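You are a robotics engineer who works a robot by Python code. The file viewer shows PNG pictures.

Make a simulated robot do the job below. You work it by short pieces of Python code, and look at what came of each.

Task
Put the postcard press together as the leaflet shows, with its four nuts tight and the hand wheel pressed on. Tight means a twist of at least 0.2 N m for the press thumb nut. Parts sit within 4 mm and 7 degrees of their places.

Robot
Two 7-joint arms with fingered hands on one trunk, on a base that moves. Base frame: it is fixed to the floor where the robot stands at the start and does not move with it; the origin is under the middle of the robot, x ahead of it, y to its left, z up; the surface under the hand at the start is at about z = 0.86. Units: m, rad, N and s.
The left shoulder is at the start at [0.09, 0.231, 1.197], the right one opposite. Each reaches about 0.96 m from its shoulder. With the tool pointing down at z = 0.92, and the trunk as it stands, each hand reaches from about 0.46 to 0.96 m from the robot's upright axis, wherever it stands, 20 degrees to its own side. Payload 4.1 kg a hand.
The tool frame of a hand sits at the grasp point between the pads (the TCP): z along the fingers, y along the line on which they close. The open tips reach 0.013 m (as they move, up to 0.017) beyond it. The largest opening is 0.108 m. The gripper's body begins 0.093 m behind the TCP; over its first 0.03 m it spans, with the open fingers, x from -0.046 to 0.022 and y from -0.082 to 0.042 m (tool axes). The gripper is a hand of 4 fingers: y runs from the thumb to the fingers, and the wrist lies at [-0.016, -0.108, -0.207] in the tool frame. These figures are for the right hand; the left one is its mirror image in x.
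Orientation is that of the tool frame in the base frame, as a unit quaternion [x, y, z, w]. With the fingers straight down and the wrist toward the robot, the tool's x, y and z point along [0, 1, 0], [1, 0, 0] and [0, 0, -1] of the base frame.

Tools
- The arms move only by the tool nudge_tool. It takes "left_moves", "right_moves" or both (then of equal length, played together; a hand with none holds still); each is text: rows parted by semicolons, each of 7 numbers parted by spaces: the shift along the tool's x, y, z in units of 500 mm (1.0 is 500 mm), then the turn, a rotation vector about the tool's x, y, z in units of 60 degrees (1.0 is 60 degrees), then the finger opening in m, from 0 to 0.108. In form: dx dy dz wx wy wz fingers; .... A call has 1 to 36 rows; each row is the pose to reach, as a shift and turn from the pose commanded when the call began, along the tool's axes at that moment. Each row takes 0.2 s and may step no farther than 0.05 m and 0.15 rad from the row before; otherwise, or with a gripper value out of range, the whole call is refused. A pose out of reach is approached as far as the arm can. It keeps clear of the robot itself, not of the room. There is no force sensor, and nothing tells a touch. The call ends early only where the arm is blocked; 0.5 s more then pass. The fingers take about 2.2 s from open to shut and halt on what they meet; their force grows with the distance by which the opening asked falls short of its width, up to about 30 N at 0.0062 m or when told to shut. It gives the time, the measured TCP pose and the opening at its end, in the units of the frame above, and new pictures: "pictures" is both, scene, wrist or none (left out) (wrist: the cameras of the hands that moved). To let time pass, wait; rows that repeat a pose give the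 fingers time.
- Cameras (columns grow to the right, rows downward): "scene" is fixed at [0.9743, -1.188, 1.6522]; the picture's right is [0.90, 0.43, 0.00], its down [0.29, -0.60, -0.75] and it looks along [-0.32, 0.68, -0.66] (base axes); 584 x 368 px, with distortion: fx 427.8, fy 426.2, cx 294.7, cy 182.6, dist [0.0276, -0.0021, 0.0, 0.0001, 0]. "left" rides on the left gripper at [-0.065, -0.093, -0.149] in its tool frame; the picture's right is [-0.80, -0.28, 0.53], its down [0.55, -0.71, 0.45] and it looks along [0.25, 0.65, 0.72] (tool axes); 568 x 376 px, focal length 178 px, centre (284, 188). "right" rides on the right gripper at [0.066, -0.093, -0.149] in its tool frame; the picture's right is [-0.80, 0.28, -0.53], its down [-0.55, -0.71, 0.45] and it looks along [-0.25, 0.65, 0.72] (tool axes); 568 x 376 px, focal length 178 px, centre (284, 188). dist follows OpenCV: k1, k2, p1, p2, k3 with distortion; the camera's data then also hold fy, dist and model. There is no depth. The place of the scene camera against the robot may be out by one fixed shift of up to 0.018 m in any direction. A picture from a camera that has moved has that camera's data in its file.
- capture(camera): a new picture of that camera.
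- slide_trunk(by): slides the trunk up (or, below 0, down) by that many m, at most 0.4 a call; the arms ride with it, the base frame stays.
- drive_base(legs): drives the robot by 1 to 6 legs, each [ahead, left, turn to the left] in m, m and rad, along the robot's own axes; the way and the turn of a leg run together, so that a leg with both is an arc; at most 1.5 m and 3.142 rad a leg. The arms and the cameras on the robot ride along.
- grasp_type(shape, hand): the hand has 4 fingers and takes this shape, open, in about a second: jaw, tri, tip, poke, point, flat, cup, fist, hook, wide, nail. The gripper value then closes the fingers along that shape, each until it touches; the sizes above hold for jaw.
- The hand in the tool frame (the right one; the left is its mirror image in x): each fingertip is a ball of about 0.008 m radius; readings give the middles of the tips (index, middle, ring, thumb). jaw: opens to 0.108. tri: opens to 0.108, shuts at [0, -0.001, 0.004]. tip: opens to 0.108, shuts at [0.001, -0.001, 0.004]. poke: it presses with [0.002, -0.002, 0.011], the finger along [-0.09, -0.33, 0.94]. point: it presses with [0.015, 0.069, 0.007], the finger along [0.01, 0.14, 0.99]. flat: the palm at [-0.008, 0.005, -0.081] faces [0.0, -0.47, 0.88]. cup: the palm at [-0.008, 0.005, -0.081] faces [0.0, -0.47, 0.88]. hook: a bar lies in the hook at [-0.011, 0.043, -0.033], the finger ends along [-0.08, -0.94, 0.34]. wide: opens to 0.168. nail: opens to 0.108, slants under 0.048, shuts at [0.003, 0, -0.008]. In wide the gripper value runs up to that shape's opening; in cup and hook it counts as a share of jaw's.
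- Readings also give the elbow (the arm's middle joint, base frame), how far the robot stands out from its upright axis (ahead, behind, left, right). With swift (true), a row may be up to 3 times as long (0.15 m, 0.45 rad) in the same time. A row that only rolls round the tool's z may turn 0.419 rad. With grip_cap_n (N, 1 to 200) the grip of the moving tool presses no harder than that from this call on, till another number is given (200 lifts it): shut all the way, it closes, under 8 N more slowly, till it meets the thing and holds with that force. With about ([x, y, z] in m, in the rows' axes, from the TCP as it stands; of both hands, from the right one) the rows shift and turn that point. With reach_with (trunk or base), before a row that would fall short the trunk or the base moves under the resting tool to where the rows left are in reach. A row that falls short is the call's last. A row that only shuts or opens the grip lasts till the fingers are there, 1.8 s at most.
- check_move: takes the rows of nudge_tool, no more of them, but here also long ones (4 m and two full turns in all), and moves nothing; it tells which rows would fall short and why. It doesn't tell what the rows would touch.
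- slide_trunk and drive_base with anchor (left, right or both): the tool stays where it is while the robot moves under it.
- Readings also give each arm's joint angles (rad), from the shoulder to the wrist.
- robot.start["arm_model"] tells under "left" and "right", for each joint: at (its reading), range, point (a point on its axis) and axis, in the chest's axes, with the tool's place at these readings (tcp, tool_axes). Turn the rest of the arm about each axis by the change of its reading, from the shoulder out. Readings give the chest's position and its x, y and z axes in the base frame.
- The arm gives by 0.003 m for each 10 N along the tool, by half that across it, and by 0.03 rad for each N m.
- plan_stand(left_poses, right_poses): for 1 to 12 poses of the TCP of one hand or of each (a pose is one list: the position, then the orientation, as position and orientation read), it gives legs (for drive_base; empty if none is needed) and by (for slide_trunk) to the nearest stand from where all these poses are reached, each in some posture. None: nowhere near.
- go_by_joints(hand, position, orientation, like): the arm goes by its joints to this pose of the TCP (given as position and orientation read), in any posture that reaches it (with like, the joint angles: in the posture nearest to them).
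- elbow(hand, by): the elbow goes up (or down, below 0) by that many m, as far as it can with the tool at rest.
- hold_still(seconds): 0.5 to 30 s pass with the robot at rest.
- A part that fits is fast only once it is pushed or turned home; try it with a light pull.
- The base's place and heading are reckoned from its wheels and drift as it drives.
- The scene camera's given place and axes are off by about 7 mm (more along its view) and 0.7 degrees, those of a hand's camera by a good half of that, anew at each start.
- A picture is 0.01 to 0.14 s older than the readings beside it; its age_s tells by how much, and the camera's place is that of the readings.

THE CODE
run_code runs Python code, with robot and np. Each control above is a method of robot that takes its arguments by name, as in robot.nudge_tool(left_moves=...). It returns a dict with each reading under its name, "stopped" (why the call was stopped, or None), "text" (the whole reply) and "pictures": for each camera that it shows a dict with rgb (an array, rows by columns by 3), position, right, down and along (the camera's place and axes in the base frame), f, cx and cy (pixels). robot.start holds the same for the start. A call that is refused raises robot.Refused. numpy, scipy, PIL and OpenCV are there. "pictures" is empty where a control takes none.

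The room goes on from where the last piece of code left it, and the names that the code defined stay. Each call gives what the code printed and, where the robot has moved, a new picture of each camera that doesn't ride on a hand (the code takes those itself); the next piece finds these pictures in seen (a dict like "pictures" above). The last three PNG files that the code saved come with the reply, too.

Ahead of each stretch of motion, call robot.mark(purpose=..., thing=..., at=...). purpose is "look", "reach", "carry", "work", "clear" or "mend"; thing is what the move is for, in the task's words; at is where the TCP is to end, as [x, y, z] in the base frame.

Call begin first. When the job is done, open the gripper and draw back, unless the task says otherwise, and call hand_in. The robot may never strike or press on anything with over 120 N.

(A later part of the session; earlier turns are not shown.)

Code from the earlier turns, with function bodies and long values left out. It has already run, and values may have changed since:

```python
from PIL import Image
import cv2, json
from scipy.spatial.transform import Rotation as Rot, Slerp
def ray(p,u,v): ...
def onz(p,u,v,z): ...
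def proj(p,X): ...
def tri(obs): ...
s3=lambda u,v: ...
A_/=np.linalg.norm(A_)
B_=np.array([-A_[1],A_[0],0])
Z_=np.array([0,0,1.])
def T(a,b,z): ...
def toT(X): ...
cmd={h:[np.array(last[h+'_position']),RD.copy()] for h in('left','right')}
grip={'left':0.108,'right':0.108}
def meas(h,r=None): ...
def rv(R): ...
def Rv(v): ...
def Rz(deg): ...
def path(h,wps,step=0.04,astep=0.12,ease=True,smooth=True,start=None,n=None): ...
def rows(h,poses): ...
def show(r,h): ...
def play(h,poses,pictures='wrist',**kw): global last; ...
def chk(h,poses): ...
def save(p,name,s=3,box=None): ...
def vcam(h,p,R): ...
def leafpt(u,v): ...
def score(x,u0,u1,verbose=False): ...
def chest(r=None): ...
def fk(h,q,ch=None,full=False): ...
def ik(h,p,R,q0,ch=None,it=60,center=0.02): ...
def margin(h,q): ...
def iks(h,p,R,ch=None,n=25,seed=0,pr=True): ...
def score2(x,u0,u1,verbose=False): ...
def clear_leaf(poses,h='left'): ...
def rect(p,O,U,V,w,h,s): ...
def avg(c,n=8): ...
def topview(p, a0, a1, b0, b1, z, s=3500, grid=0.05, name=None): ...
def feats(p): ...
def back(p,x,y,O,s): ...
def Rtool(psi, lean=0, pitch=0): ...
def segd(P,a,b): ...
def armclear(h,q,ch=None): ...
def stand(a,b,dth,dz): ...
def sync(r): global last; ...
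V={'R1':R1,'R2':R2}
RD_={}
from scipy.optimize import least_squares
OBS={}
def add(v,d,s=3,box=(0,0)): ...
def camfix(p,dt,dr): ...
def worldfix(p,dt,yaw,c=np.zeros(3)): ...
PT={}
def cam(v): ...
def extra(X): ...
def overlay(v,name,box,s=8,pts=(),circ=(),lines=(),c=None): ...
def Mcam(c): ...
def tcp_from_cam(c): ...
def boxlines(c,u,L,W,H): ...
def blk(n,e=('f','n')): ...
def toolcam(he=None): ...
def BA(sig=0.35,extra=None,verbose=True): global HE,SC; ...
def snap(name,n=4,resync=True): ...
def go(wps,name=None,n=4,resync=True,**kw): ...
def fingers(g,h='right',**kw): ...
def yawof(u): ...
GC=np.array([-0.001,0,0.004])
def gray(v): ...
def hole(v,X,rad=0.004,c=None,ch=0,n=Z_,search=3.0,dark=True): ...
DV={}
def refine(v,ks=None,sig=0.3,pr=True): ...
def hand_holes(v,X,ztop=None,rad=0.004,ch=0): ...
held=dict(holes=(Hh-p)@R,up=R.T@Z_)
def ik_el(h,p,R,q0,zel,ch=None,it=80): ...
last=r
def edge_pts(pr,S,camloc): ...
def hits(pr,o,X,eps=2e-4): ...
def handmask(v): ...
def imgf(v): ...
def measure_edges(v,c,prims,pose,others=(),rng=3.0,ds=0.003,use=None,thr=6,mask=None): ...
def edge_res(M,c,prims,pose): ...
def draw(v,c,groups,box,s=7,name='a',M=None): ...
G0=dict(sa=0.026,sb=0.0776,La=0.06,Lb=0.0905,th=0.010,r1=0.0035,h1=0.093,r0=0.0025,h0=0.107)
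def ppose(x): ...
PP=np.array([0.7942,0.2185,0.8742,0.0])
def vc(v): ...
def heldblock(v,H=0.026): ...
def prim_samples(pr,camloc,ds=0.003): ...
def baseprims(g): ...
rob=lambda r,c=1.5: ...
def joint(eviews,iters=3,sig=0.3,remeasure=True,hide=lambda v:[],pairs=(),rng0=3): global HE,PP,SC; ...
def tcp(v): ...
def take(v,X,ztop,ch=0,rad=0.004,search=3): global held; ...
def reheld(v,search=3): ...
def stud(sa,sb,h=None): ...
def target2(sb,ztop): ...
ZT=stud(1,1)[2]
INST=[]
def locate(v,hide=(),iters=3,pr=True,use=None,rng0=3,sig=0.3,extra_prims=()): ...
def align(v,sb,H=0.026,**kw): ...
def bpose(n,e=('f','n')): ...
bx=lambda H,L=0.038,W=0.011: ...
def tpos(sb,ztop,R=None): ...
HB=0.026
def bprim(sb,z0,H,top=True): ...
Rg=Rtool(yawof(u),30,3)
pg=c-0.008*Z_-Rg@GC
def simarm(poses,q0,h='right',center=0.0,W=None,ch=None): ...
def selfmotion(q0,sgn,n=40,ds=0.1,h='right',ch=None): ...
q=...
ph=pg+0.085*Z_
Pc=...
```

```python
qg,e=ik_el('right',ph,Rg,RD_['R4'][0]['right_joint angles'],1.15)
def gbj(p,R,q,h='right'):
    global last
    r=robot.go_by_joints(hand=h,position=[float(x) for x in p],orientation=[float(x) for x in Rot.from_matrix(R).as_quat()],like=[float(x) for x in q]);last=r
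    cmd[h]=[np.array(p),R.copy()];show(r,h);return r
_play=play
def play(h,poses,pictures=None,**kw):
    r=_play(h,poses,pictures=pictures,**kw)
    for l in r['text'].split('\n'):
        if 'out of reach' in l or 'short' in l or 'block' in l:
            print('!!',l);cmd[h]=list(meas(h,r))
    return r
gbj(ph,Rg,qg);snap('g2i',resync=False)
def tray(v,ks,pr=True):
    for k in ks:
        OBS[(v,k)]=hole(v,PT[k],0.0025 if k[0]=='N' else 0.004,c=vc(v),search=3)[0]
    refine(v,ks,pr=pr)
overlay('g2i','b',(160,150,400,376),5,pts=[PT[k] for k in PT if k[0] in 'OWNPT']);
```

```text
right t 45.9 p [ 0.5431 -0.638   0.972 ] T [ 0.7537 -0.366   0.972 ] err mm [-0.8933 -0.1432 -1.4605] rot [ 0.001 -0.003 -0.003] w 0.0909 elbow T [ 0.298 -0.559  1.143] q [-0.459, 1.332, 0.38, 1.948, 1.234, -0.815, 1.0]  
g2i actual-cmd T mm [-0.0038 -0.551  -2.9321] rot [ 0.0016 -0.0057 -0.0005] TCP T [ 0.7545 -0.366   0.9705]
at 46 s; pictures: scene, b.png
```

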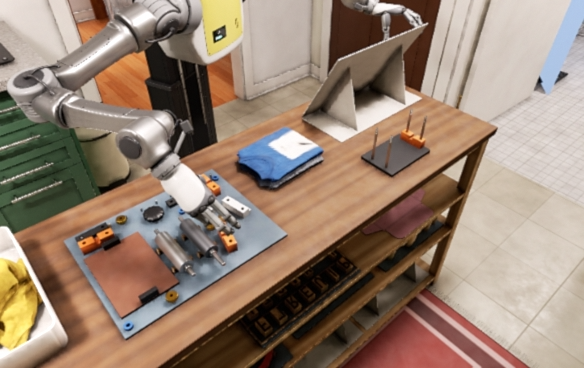

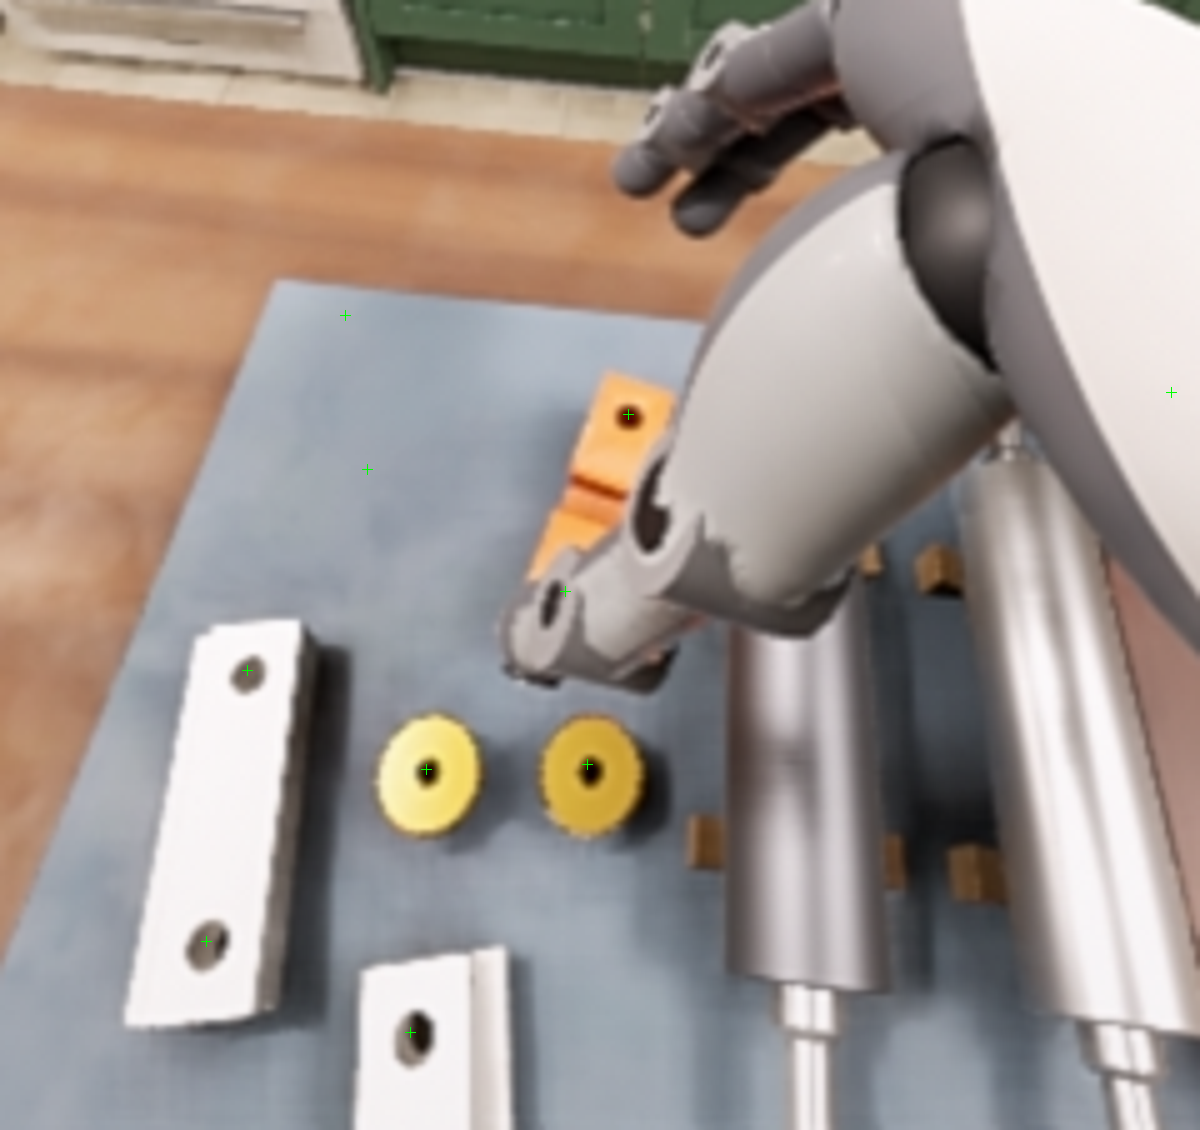

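```python
def onplane(c,uv,p,n):
    o,d=ray(c,*uv);return o+d*((p-o)@n)/(d@n)
p,R=tcp('h1c')
for uv in[(375,470),(340,440),(420,430),(320,300),(260,300),(430,330)]:
    u=np.array(uv)/18+[395,85]-0.5;X=onplane(vc('S2'),u,p+R@[-0.028,0,0],R[:,0]);print(uv,R.T@(X-p))
V['S3']=avg('scene',6);p,R=tcp('g2i')
overlay('S3','c',(180,185,255,250),14,circ=[(p+R@t,0.008) for t in last['right_fingertips']],lines=[[p+R@[-0.028,y,z] for y in(-0.04,0.06)] for z in(-0.02,-0.04,-0.06)]+[[p+R@[-0.028,y,z] for z in(-0.02,-0.06)] for y in(0,0.03)]);
# rollers
tray('g2i',['W1f','W1n','W2f','N1','N2','O2f'])
def rollerprims(r=0.018,L=0.0565,rs=0.007,Ls=0.008,rj=0.005,Ln=0.024,Lf=0.024):
    return [('cyl',[0,0,0],0,r,L,(-1,1)),('cyl',[-L-Ls/2,0,0],0,rs,Ls/2,(-1,)),('cyl',[L+Ls/2,0,0],0,rs,Ls/2,(1,)),('cyl',[-L-Ls-Ln/2,0,0],0,rj,Ln/2,(-1,)),('cyl',[L+Ls+Lf/2,0,0],0,rj,Lf/2,(1,))]
print('near end',toT(tri([(vc('R3'),*s3(841,1076)),(vc('R2'),*s3(688,843))])[0]),'far end',toT(tri([(vc('R4'),*s3(1182,858)),(vc('S'),*(np.array([1180,725])/7+[55,160]-.5)),(vc('R2'),*s3(826,704))])[0]))
print('light near',toT(tri([(vc('R2'),*s3(737,908)),(vc('S'),*(np.array([708,495])/7+[55,160]-.5))])[0]),'far',toT(tri([(vc('R3'),*s3(1060,817)),(vc('S'),*(np.array([968,798])/7+[55,160]-.5))])[0]))
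```

```text
(375, 470) [-0.028   0.009  -0.0117]
(340, 440) [-0.028   0.0029 -0.0157]
(420, 430) [-0.028   0.0216 -0.0316]
(320, 300) [-0.028   0.0072 -0.0564]
(260, 300) [-0.028  -0.0064 -0.0473]
(430, 330) [-0.028   0.0295 -0.0636]
g2i shift T mm [0.7285 0.6489 0.2505] res {'W1f': [0.1, -0.1], 'W1n': [0.0, 0.0], 'W2f': [-0.6, 0.1], 'N1': [0.1, 0.2], 'N2': [-0.2, -0.6], 'O2f': [0.3, 0.0]}
near end [ 0.6305 -0.4186  0.9007] far end [ 0.8217 -0.4174  0.8885]
light near [ 0.6339 -0.486   0.8889] far [ 0.8038 -0.4825  0.8892]
at 46 s; pictures: c.png
```

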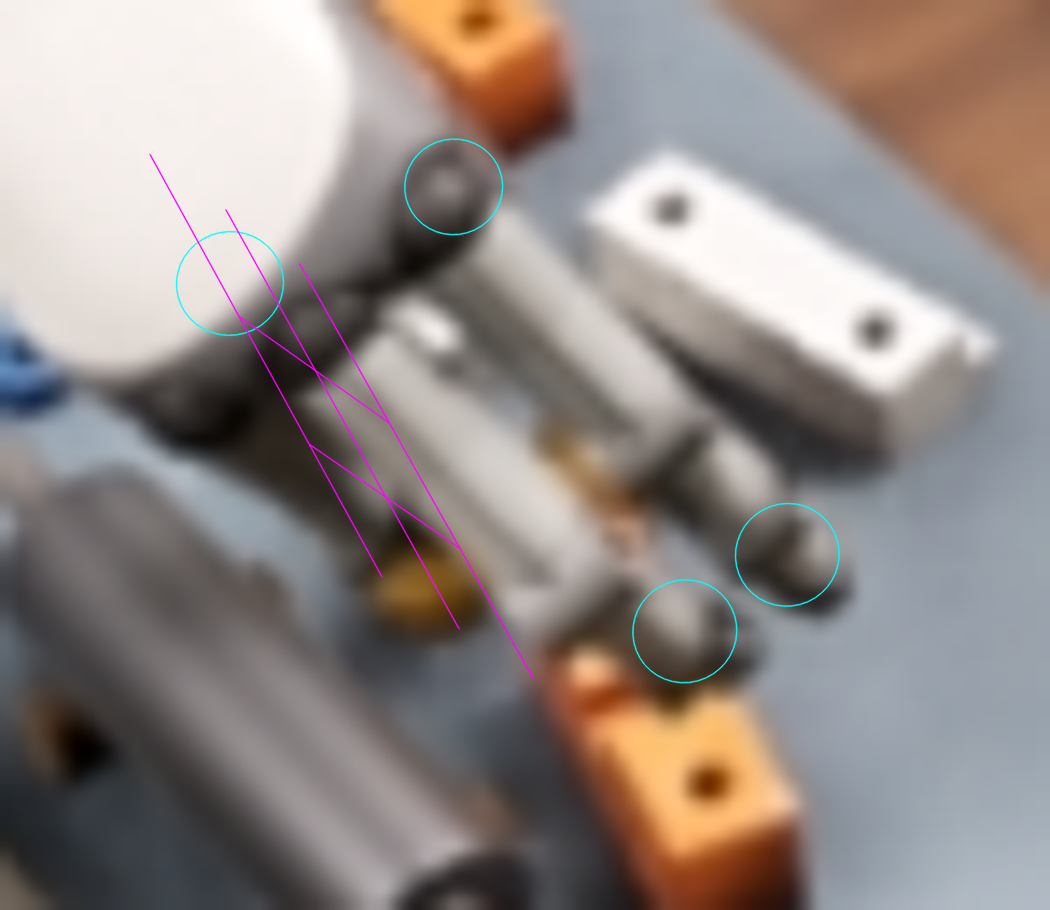

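```python
s7=lambda u,v:(np.array([u,v])+.5)/7+[55,160]-.5
for a,b in[((531,934),(804,237)),((567,982),(709,286)),((603,1029),(602,335)),((425,792),(1088,95))]:
    X,e=tri([(vc('R2'),*s3(*a)),(vc('S'),*s7(*b))]);print(toT(X),e)
print(toT(onz(vc('R2'),*s3(460,838),0.881)),toT(onz(vc('R2'),*s3(495,887),0.881)))
Image.fromarray(np.hstack([topview(vc('R2'),0.49,0.67,-0.42,-0.24,0.881,s=5000,grid=0.02),topview(vc('R3'),0.49,0.67,-0.42,-0.24,0.881,s=5000,grid=0.02)])).save('a.png')
```

```text
[ 0.5223 -0.3915  0.8745] [0.0004366747782294909, 0.000436674778229496]
[ 0.5232 -0.4325  0.8744] [0.0006693971458820835, 0.0006693971458821212]
[ 0.5236 -0.4742  0.8754] [5.807229458326892e-05, 5.807229458327607e-05]
[ 0.5215 -0.2653  0.8767] [0.0003978304743925345, 0.0003978304743926227]
[ 0.5219 -0.307   0.881 ] [ 0.5216 -0.3492  0.881 ]
at 46 s; pictures: a.png
```

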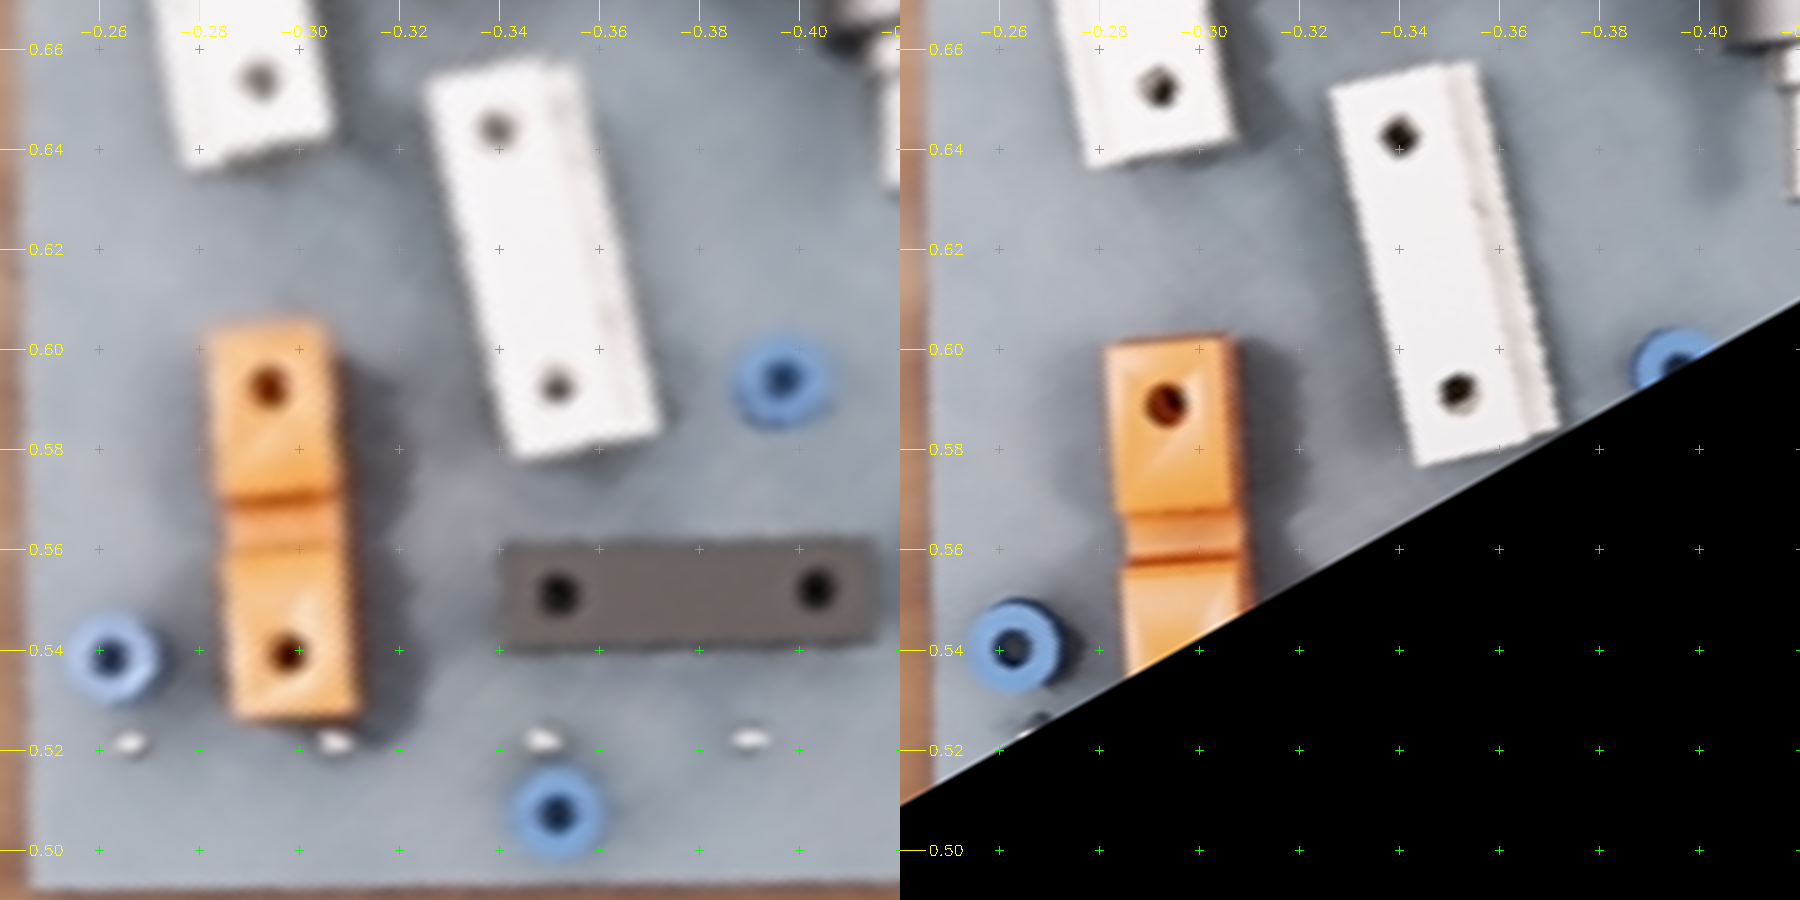

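```python
def plan(P,show_=True):
    Q=simarm(P,last['right_joint angles']);err=max(np.linalg.norm(fk('right',q)[0]-p[0]) for q,p in zip(Q,P))
    el=np.array([toT(fk('right',q,None,True)[2][3]) for q in Q])
    print('rows',len(P),'err',round(err,4),'end q',Q[-1].round(2),'min margin',np.min([margin('right',q) for q in Q],0).round(2),'j6',Q[:,5].min().round(2),Q[:,5].max().round(2),'j2max',Q[:,1].max().round(2),'elbow end',el[-1].round(2),'min elbow z',el[:,2].min().round(3),'leaf',round(min(armclear('right',q) for q in Q),3))
    return Q
def chain(*legs,**kw):
    P=[];st=None
    for w in legs:
        P+=path('right',w,start=st,**kw);st=P[-1][:2]
    return P
cmd['right']=list(tcp('g2i'))
c,u=blk('O3');Rg=Rtool(yawof(u)-1,30,3);pg=c-0.008*Z_-Rg@GC+0.0005*B_
plan(chain([(pg+0.04*Z_,Rg)],[(pg,Rg)],[(pg+0.07*Z_,),(T(0.72,-0.15,1.03),Rtool(0,30)),(T(0.792,0.02,1.04),),(T(0.792,0.14,1.015),),(T(0.792,0.14,0.895),)]))
chk('right',chain([(pg+0.04*Z_,Rg)],[(pg,Rg)]))
```

```text
rows 28 err 0.0 end q [ 0.69  0.73 -0.8   1.76  0.42 -1.11  1.62] min margin [0.27 1.12 1.77 0.09 1.63 0.7  1.38] j6 -1.3 -0.73 j2max 1.44 elbow end [ 0.53 -0.27  1.01] min elbow z 1.01 leaf 0.08
every row is in reach
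right fingertips at the last pose, as now bent (base frame): [[0.45, -0.507, 0.89], [0.444, -0.522, 0.881], [0.374, -0.547, 0.931], [0.345, -0.484, 0.889]]
at 46 s; pictures: scene
```

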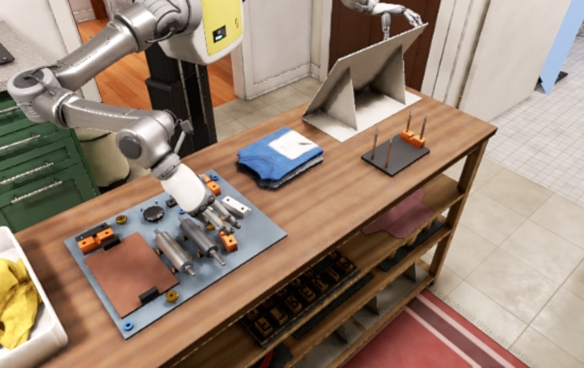

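```python
robot.mark(purpose='reach',thing='second orange bearing block',at=pg.tolist())
go([(pg+0.06*Z_+0.03*A_,Rg),(pg+0.03*Z_,Rg,0.092)],'g2j',resync=False)
tray('g2j',['W1f','W1n','W2f','O3f','P1'])
p,R=tcp('g2j');print(toT(p-cmd['right'][0])*1000)
overlay('g2j','a',(160,120,400,376),5,pts=[PT[k] for k in PT if k[0] in 'OWNPT'],lines=boxlines(c,u,0.076,0.022,0.026));
```

```text
right t 47.9 p [ 0.396  -0.4966  0.9212] T [ 0.5622 -0.2956  0.9212] err mm [-1.6974  2.157   2.7509] rot [-0.003  0.004  0.003] w 0.0918 elbow T [ 0.155 -0.561  1.113] q [-0.84, 1.054, 0.52, 2.412, 1.157, -0.805, 0.812]  
g2j actual-cmd T mm [-0.5201 -0.1454  2.5656] rot [-0.0045  0.0012  0.0028] TCP T [ 0.5641 -0.297   0.921 ]
g2j shift T mm [-0.6573  0.6717 -0.0079] res {'W1f': [19.1, -57.7], 'W1n': [-1038.5, -360.7], 'W2f': [-0.6, 5.1], 'O3f': [-0.1, -0.1], 'P1': [0.8, 0.8]}
[-1.1774  0.5263  2.5577]
at 48 s; pictures: scene, a.png
```

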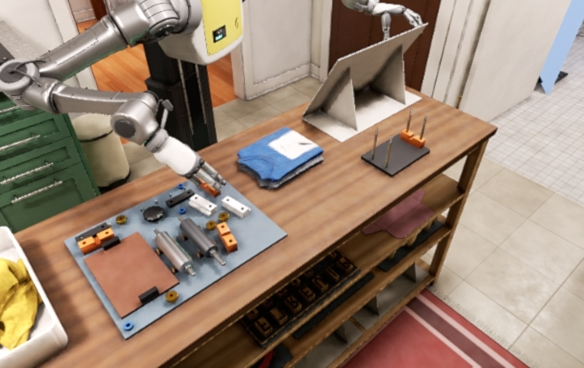

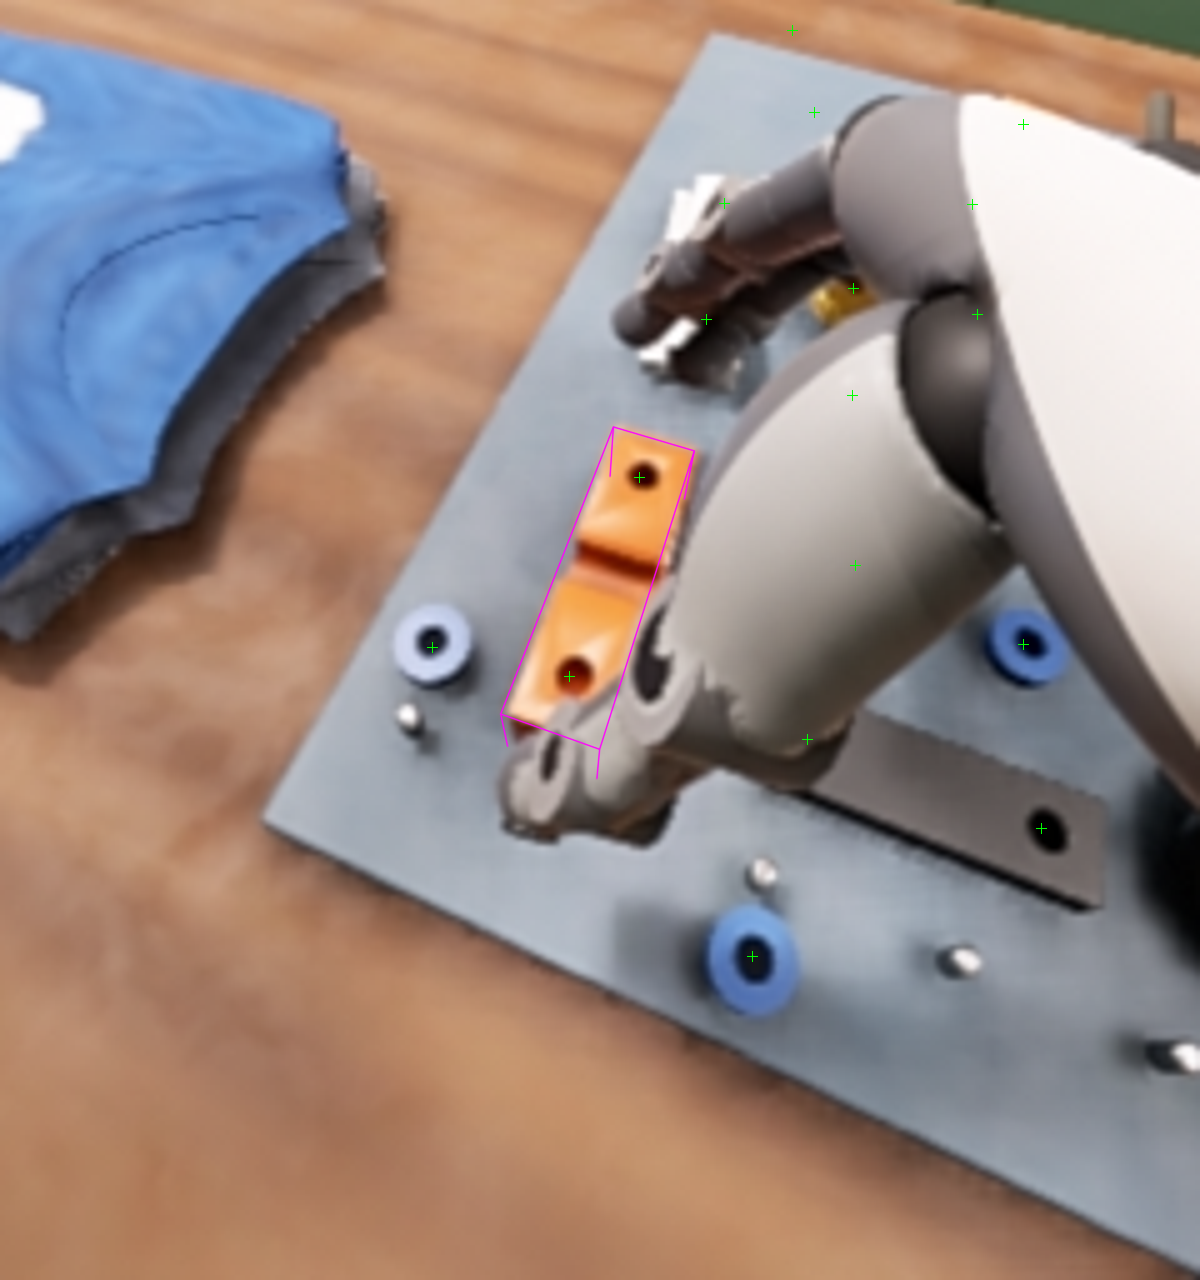

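```python
GONE={'O1f','O1n'}
def tray(v,ks=None,pr=True,skip=()):
    for k in [k for vv,k in OBS if vv==v]: del OBS[(v,k)]
    DV.pop(v,None);hm=cv2.dilate(handmask(v),np.ones((7,7),np.uint8));use=[]
    for k in ks or [k for k in PT if k[0] in 'OWNPT' and k not in GONE and k not in skip]:
        if (PT[k]-vc(v)['position'])@vc(v)['along']<0.05: continue
        u0=proj(vc(v),PT[k])
        if not(10<u0[0]<558 and 10<u0[1]<366) or hm[int(u0[1]),int(u0[0])]: continue
        u,s=hole(v,PT[k],0.0025 if k[0]=='N' else 0.004,c=vc(v),search=3,ch=2 if k[0]=='P' else 0)
        if np.linalg.norm(u-u0)<4 and 0.7<s<1.3: OBS[(v,k)]=u;use.append(k)
    if use: refine(v,use,pr=pr)
tray('g2j');p,R=tcp('g2j');print(toT(p-cmd['right'][0])*1000)
cmd['right'][0]=0.3*cmd['right'][0]+0.7*p
go([(pg,Rg)],step=0.015)
fingers(0.0,grip_cap_n=15);snap('g2b',resync=False);tray('g2b',skip=['O3f','O3n'])
take('g2b',[PT['O3f'],PT['O3n']],PT['O3f'][2]);print(held,toT(tcp('g2b')[0]-pg)*1000);GONE|={'O3f','O3n'}
robot.mark(purpose='carry',thing='second orange bearing block',at=T(0.793,0.141,0.893).tolist())
overlay('g2b','a',(200,140,380,330),6,pts=[PT[k] for k in PT if k[0] in 'OWNPT']);
```

```text
g2j shift T mm [ 0.3562  0.5502 -1.9593] res {'N4': [0.2, 0.1], 'O3f': [-0.4, -0.2], 'P1': [0.1, 1.0], 'P2': [0.3, -0.1], 'P3': [-0.4, 0.1], 'T1r': [-0.1, -0.3]}
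[-0.1639  0.4048  0.6062]
right t 49.0 p [ 0.3976 -0.4991  0.8924] T [ 0.5647 -0.2972  0.8924] err mm [-0.0974 -0.343   3.9509] rot [-0.001  0.006  0.002] w 0.0918 elbow T [ 0.159 -0.557  1.093] q [-0.805, 1.025, 0.428, 2.368, 1.105, -0.775, 0.782]  
right t 50.7 p [ 0.3977 -0.4989  0.8925] T [ 0.5647 -0.297   0.8925] err mm [ 0.0026 -0.143   4.0509] rot [-0.003  0.005  0.   ] w 0.0704 elbow T [ 0.157 -0.556  1.094] q [-0.805, 1.025, 0.428, 2.37, 1.103, -0.777, 0.784]  
[[0.0107, 0.043, 0.004], [-0.0093, 0.0446, 0.0035], [-0.0267, -0.0069, -0.0662], [-0.0055, -0.0435, 0.0026]]
g2b actual-cmd T mm [-0.1845 -1.0722  2.5471] rot [-0.0033  0.0042  0.0033] TCP T [ 0.5644 -0.298   0.891 ]
g2b shift T mm [ 0.8983  0.6834 -1.5127] res {'N4': [0.0, 0.1], 'O2f': [0.5, -0.1], 'P1': [0.3, 1.3], 'P2': [0.0, 0.0], 'T1r': [-0.5, -0.3], 'W1f': [-0.2, -0.1]}
holes on the mat [[ 0.5925 -0.2944  0.8925]
 [ 0.541  -0.2983  0.8925]] spacing 51.5986861978305
{'holes': array([[ 0.0028,  0.0271, -0.0034],
       [ 0.0017, -0.0244, -0.0011]]), 'up': array([ 0.4973, -0.0497, -0.8661]), 'ch': 0, 'rad': 0.004} [ 0.7138 -0.3888  1.0344]
at 51 s; pictures: scene, a.png
```

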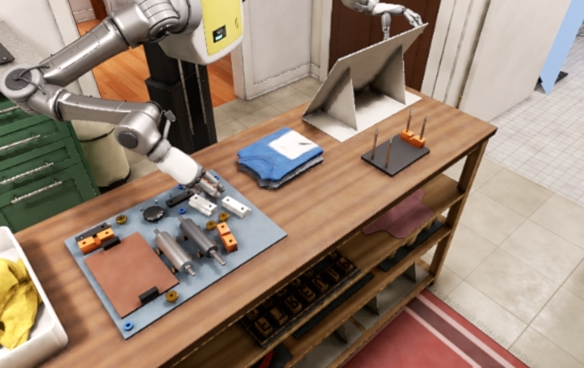

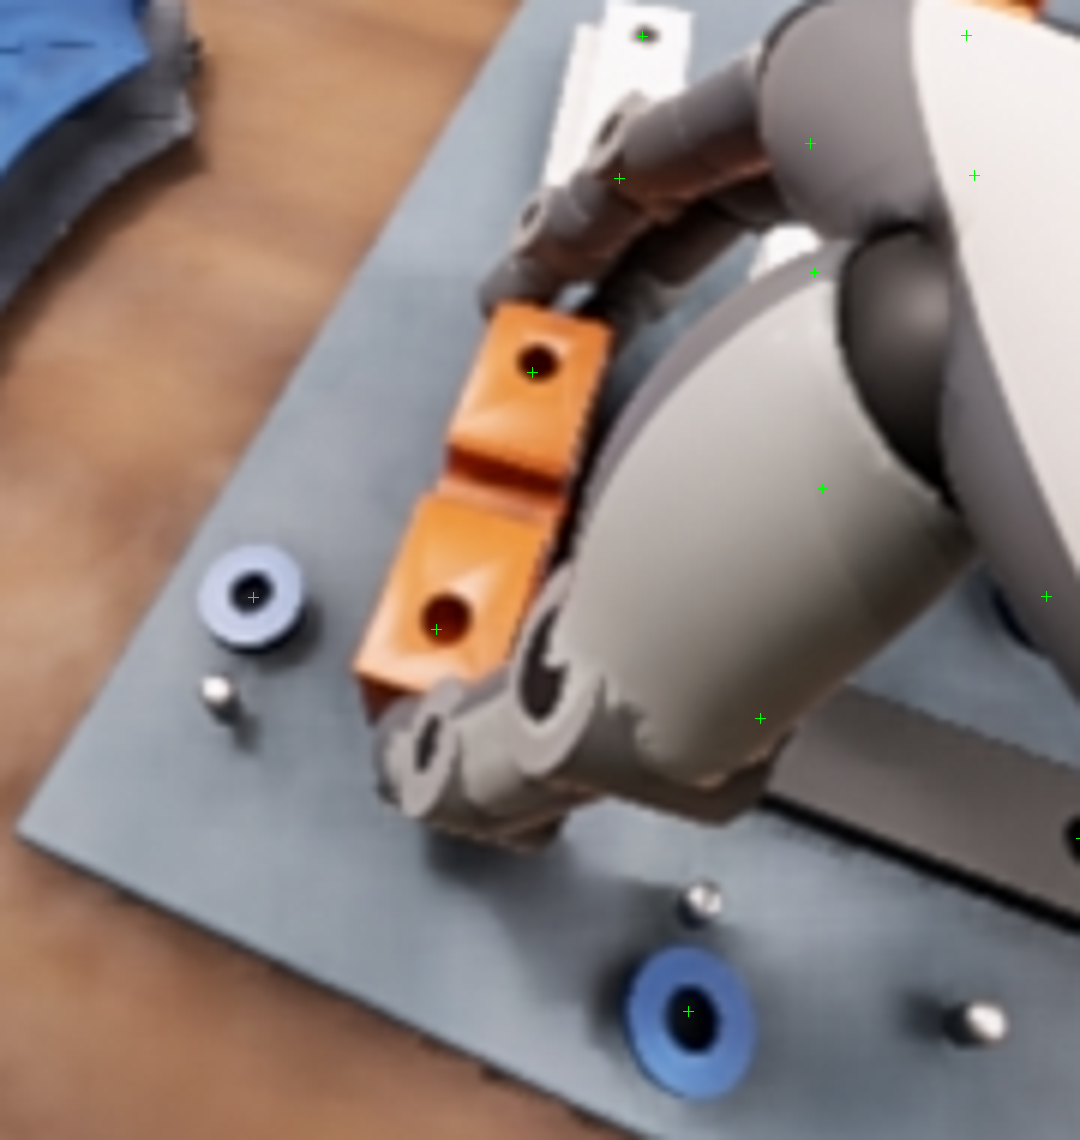

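```python
def rescale(w=0.7,target=0.0518):
    c=toolcam()['position'];h=held['holes'];k=(target/np.linalg.norm(h[0]-h[1]))**w;held['holes']=c+(h-c)*k;print('rescaled',k)
rescale()
cmd['right'][0]=0.5*(cmd['right'][0]+tcp('g2b')[0])
pt,Rt=target2(-1,ZT+HB+0.012)
P=path('right',[(cmd['right'][0]+0.07*Z_,),(T(0.70,-0.17,1.02),Rt),(pt-0.11*B_+0.025*Z_,Rt),(pt+0.012*Z_-0.01*B_,Rt),(pt,Rt)]);plan(P)
play('right',P);snap('h2a',resync=False);c0=cmd['right'][0].copy();align('h2a',-1);print('true-cmd',toT(cmd['right'][0]-c0)*1000)
draw('h2a',vc('h2a'),[(baseprims(G0)+INST,ppose(PP),(0,255,0)),(*heldblock('h2a'),(0,255,255))],(100,150,350,350),6,'a');
```

```text
rescaled 1.0027294751219316
rows 17 err 0.0 end q [ 0.86  0.81 -0.72  1.88  0.68 -1.32  1.6 ] min margin [0.29 1.13 1.85 0.09 1.64 0.68 1.4 ] j6 -1.33 -0.78 j2max 1.44 elbow end [ 0.57 -0.27  1.08] min elbow z 1.076 leaf 0.1
right t 55.4 p [ 0.7818 -0.1897  1.0153] T [0.7921 0.1405 1.0153] err mm [ 0.8063 -0.2398 -0.323 ] rot [-0.003  0.004  0.001] w 0.0709 elbow T [ 0.563 -0.274  1.072] q [0.853, 0.805, -0.7, 1.894, 0.675, -1.34, 1.595]  
h2a actual-cmd T mm [ 1.758  -1.5425 -1.3227] rot [-0.001  -0.0003  0.0014] TCP T [0.7931 0.1388 1.0143]
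h2a shift T mm [-0.9  -0.51 -0.79] rot [-0.4  0.  -0. ] sd [0.3  0.32 0.48] n 276 med 0.1
 hole moved px [-0.07  0.51] size 0.92
 hole moved px [0.1  0.39] size 0.99
 spacing 51.37930029769879
 top-stud [-0.03 -2.16 35.85] bottom-stud [-0.04 -2.19  9.85]
 top-stud [ 0.58 -2.34 35.86] bottom-stud [ 0.57 -2.36  9.86]
true-cmd [ 0.797  -2.0797 -2.1436]
at 55 s; pictures: scene, a.png
```

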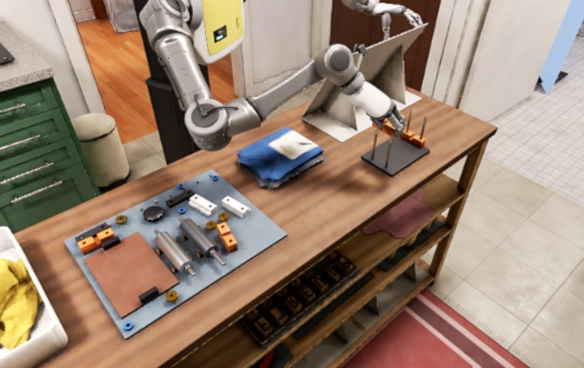

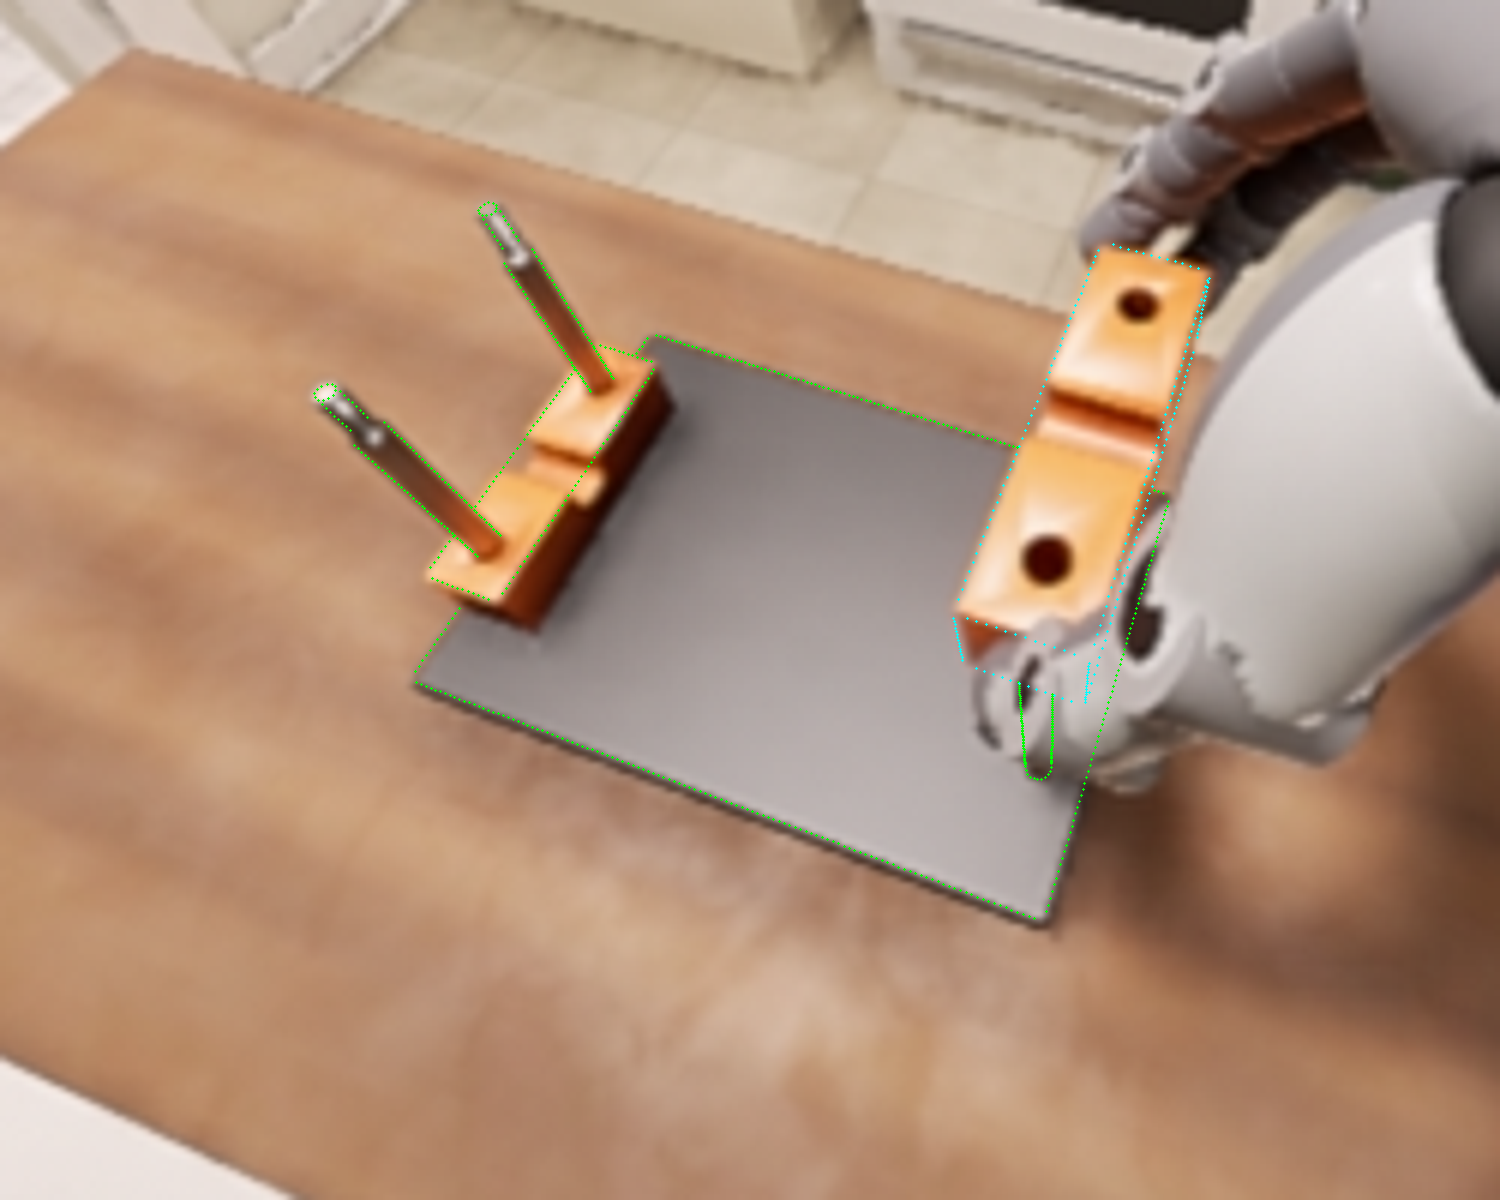

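```python
def reheld(v,search=3,pr=True):
    """refit the held part's pose from its two holes, starting from the pose it had at the grip"""
    if 'h0' not in held: held['h0']=held['holes'].copy();held['up0']=held['up'].copy()
    p,R=tcp(v);c=vc(v);tc=toolcam()
    uv=np.array([hole(v,p+R@h,held['rad'],c=c,ch=held['ch'],n=R@held['up'],search=search)[0] for h in held['holes']])
    m=held['h0'].mean(0);u=held['h0'][0]-held['h0'][1];u*=0.0259/np.linalg.norm(u)
    H=lambda x:m+x[:3]+np.array([u,-u])@Rv(x[3:]).T
    s=least_squares(lambda x:np.r_[(proj(tc,H(x))-uv).ravel()/0.12,x[:3]/0.0008,x[3:]/0.012],np.zeros(6),x_scale=1e-3)
    held['holes']=H(s.x);held['up']=Rv(s.x[3:])@held['up0']
    if pr: print(' slip mm',(s.x[:3]*1000).round(2),'rad',s.x[3:].round(3),'res',(s.fun[:4]*0.12).round(2))
rescale(1.0);held['h0']=None;del held['h0']
take('g2b',[PT['O3f']+0.002*A_,PT['O3n']+0.002*A_],PT['O3f'][2]);align('h2a',-1)
def sink(sb,ztop,gain=0.8,step=0.004):
    p,R=tpos(sb,ztop);p0=cmd['right'][0];xy=p0[:2]+gain*(p[:2]-p0[:2]);n=max(2,int(np.ceil((p0[2]-p[2])/step)))
    return play('right',[(np.r_[xy,z],R,grip['right']) for z in np.linspace(p0[2],p[2],n+1)[1:]])
sink(-1,ZT+HB+0.001);snap('h2b',resync=False);align('h2b',-1)
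```

```text
rescaled 1.0081881166124025
holes on the mat [[ 0.5925 -0.2944  0.8925]
 [ 0.541  -0.2983  0.8925]] spacing 51.60513640626343
h2a shift T mm [-0.9  -0.51 -0.79] rot [-0.4  0.  -0. ] sd [0.3  0.32 0.48] n 277 med 0.1
 slip mm [-0.39 -0.12  0.48] rad [ 0.01  -0.     0.002] res [ 0.02 -0.05 -0.02  0.03]
 top-stud [ 0.32 -2.11 35.43] bottom-stud [ 0.05 -2.14  9.44]
 top-stud [ 0.51 -2.34 35.95] bottom-stud [ 0.25 -2.37  9.96]
right t 56.5 p [ 0.7825 -0.1883  1.0064] T [0.7922 0.142  1.0064] err mm [1.1093 1.6473 1.6214] rot [-0.002  0.004 -0.   ] w 0.0709 elbow T [ 0.565 -0.273  1.067] q [0.841, 0.796, -0.707, 1.887, 0.658, -1.33, 1.597]  
h2b actual-cmd T mm [ 0.3076  0.2713 -0.196 ] rot [-0.0029  0.0016 -0.0001] TCP T [0.7922 0.1404 1.0046]
h2b shift T mm [-0.25 -0.07 -0.29] rot [-0.2 -0.   0.1] sd [0.29 0.31 0.43] n 276 med 0.08
 slip mm [-0.38 -0.11  0.5 ] rad [ 0.011 -0.     0.002] res [ 0.02 -0.05 -0.02  0.03]
 top-stud [ 0.13 -0.12 26.16] bottom-stud [-0.19 -0.23  0.16]
 top-stud [ 0.32 -0.32 26.8 ] bottom-stud [ 0.   -0.43  0.8 ]
at 56 s; pictures: scene
```

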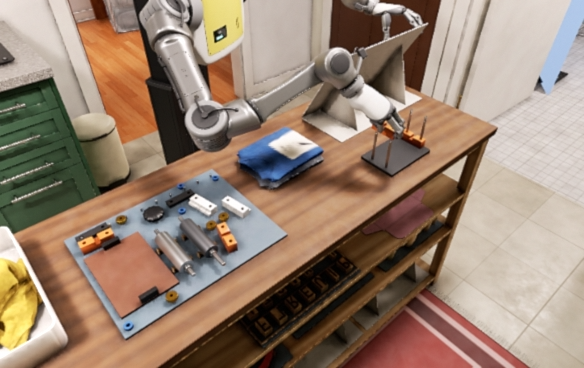

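```python
def through(v,H=0.026):
    locate(v,hide=[heldblock(v,H)]);cmd['right']=list(tcp(v));pr,po=heldblock(v,H)
    print('top over plate mm',round((po[0][2]-PP[2])*1000,1))
    draw(v,vc(v),[(baseprims(G0)+INST,ppose(PP),(0,255,0)),(pr,po,(0,255,255))],(235,150,335,300),5,'a')
sink(-1,ZT-0.002,step=0.005);snap('h2c',resync=False);through('h2c')
```

```text
right t 58.2 p [ 0.7815 -0.1867  0.9793] T [0.7906 0.1431 0.9793] err mm [-0.0307  2.861   3.5016] rot [ 0.003  0.001 -0.002] w 0.0691 elbow T [ 0.557 -0.277  1.052] q [0.81, 0.787, -0.738, 1.871, 0.616, -1.283, 1.607]  
h2c actual-cmd T mm [-0.9214  1.335   0.4009] rot [ 0.0015 -0.0013 -0.0011] TCP T [0.7909 0.1418 0.9762]
h2c shift T mm [ 0.24 -0.93  0.15] rot [-0.1  0.1 -0. ] sd [0.28 0.31 0.4 ] n 273 med 0.09
top over plate mm 107.7
at 58 s; pictures: scene, a.png
```

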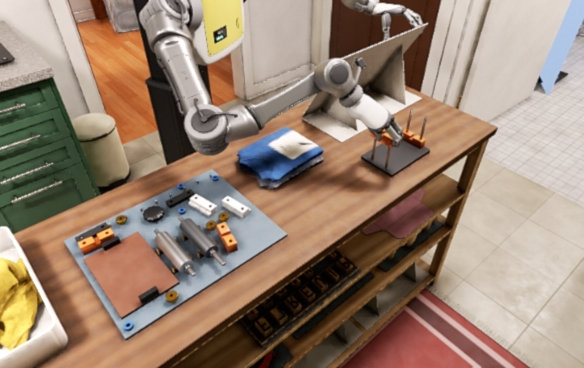

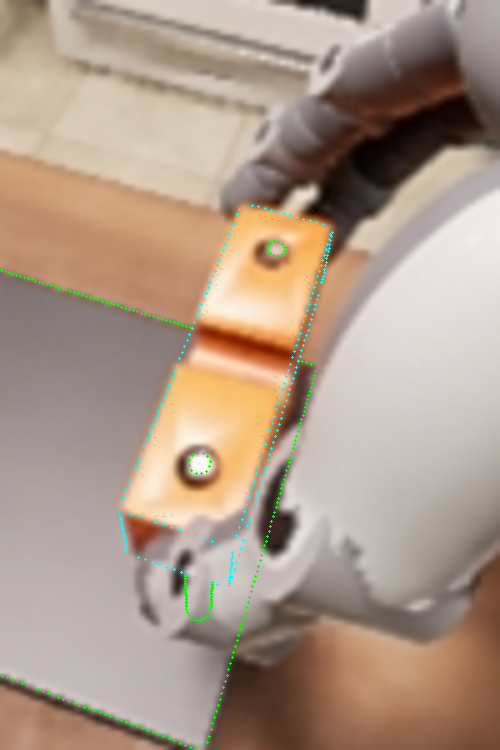

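```python
p,R=tpos(-1,PP[2]+HB+0.001);p0=cmd['right'][0];p[:2]=0.5*(p[:2]+p0[:2])
go([(p,R)],step=0.016)
robot.mark(purpose='clear',thing='second orange bearing block',at=(p+0.125*Z_).tolist())
fingers(0.094);INST.append(bprim(-1,0,HB))
go([(p+0.125*Z_-0.02*B_,)],'u2',resync=False,step=0.035);locate('u2');cmd['right']=list(tcp('u2'))
tray('g2h',skip=['O3f','O3n','O2f','O2n'])
RP=dict(r=0.018,L=0.0565,rs=0.007,Ls=0.008,rj=0.005,Ln=0.022,Lf=0.042)
def fitobj(views,primf,posef,x0,sd0,iters=4,hide=lambda v:[],rng0=4,use=None,sig=0.3,pr=True,ds=0.003):
    x=np.array(x0,float)
    for it in range(iters):
        M={v:measure_edges(v,vc(v),primf(x),posef(x),others=hide(v),rng=rng0 if it<max(1,iters-2) else 1.8,use=use,ds=ds) for v in views};C={v:vc(v) for v in views}
        s=least_squares(lambda x:np.r_[np.concatenate([rob(edge_res(M[v],C[v],primf(x),posef(x))/sig)*0.4 for v in views]),(x-x0)/sd0],x,x_scale=1e-3);x=s.x
    if pr: print('sd',(np.sqrt(np.diag(np.linalg.inv(s.jac.T@s.jac)))*1000).round(2),{v:(lambda e:(len(e),float(np.median(np.abs(e)).round(2)) if len(e) else 0))(edge_res(M[v],C[v],primf(x),posef(x))) for v in views})
    return x
xD=fitobj(['R2','R3','R4','g2h','g2i','S'],lambda x:rollerprims(*x[4:]),lambda x:ppose(x[:4]),[0.717,-0.418,0.889,0,*RP.values()],np.array([.004,.003,.003,.03]+[.002]*5+[.004]*2))
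print(xD)
xL=fitobj(['R3','g2i','S'],lambda x:rollerprims(*x[4:]),lambda x:ppose(x[:4]),[0.718,-0.484,xD[2],0,*xD[4:10],xD[9]],np.array([.004,.003,.0005,.03]+[.0005]*7))
print(xL)
gr=[(rollerprims(*xD[4:]),ppose(xD[:4]),(0,255,0)),(rollerprims(*xL[4:]),ppose(xL[:4]),(0,255,255))]
Image.fromarray(np.hstack([draw('R3',vc('R3'),gr,(260,250,380,376),7,None),draw('S',vc('S'),gr,(145,200,235,284),10.5,None)])).save('a.png')
draw('u2',vc('u2'),[(baseprims(G0)+INST,ppose(PP),(0,255,0))],(100,150,350,350),5,'b');
```

```text
right t 60.1 p [ 0.7822 -0.1866  0.8984] T [0.7912 0.1435 0.8984] err mm [0.9132 2.6269 2.723 ] rot [ 0.002  0.002 -0.   ] w 0.0695 elbow T [ 0.538 -0.274  1.015] q [0.71, 0.733, -0.791, 1.78, 0.496, -1.147, 1.602]  
right t 61.6 p [ 0.7808 -0.1853  0.8993] T [0.7894 0.1441 0.8993] err mm [-0.4868  3.9269  3.623 ] rot [0.    0.    0.002] w 0.0932 elbow T [ 0.538 -0.274  1.015] q [0.71, 0.733, -0.791, 1.777, 0.496, -1.145, 1.602]  
[[0.01, 0.0541, 0.0043], [-0.0095, 0.055, 0.004], [-0.0264, -0.0078, -0.0609], [-0.0059, -0.0549, 0.0021]]
right t 63.3 p [ 0.774  -0.2063  1.0227] T [0.7917 0.1221 1.0227] err mm [0.7505 1.2408 2.023 ] rot [0.    0.    0.002] w 0.0932 elbow T [ 0.565 -0.288  1.079] q [0.841, 0.853, -0.681, 1.929, 0.709, -1.339, 1.592]  
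u2 actual-cmd T mm [ 0.3031 -0.0457  1.0986] rot [ 0.001  -0.0008  0.0011] TCP T [0.7918 0.1207 1.0218]
u2 shift T mm [-0.22 -1.21 -0.8 ] rot [-0.5  0.2  0. ] sd [0.28 0.25 0.4 ] n 423 med 0.12
g2h shift T mm [ 0.1783  1.4264 -0.1852] res {'N1': [0.1, 0.0], 'N2': [-0.3, -0.9], 'W1f': [0.2, -0.0], 'W1n': [0.1, -0.0], 'W2f': [-0.3, 0.3]}
sd [0.14 0.12 0.33 1.79 0.12 0.15 0.39 0.19 0.16 0.32 1.01] {'R2': (169, 0.24), 'R3': (113, 0.12), 'R4': (82, 0.24), 'g2h': (94, 0.22), 'g2i': (82, 0.15), 'S': (181, 0.31)}
[ 0.7175 -0.4196  0.8876  0.0137  0.0179  0.0577  0.005   0.0071  0.003   0.022   0.042 ]
sd [0.16 0.13 0.25 2.95 0.12 0.16 0.39 0.24 0.33 0.49 0.46] {'R3': (145, 0.2), 'g2i': (116, 0.23), 'S': (165, 0.17)}
[ 0.7185 -0.4844  0.8872  0.0141  0.0178  0.0579  0.0049  0.0071  0.0028  0.022   0.022 ]
at 63 s; pictures: scene, a.png, b.png
```

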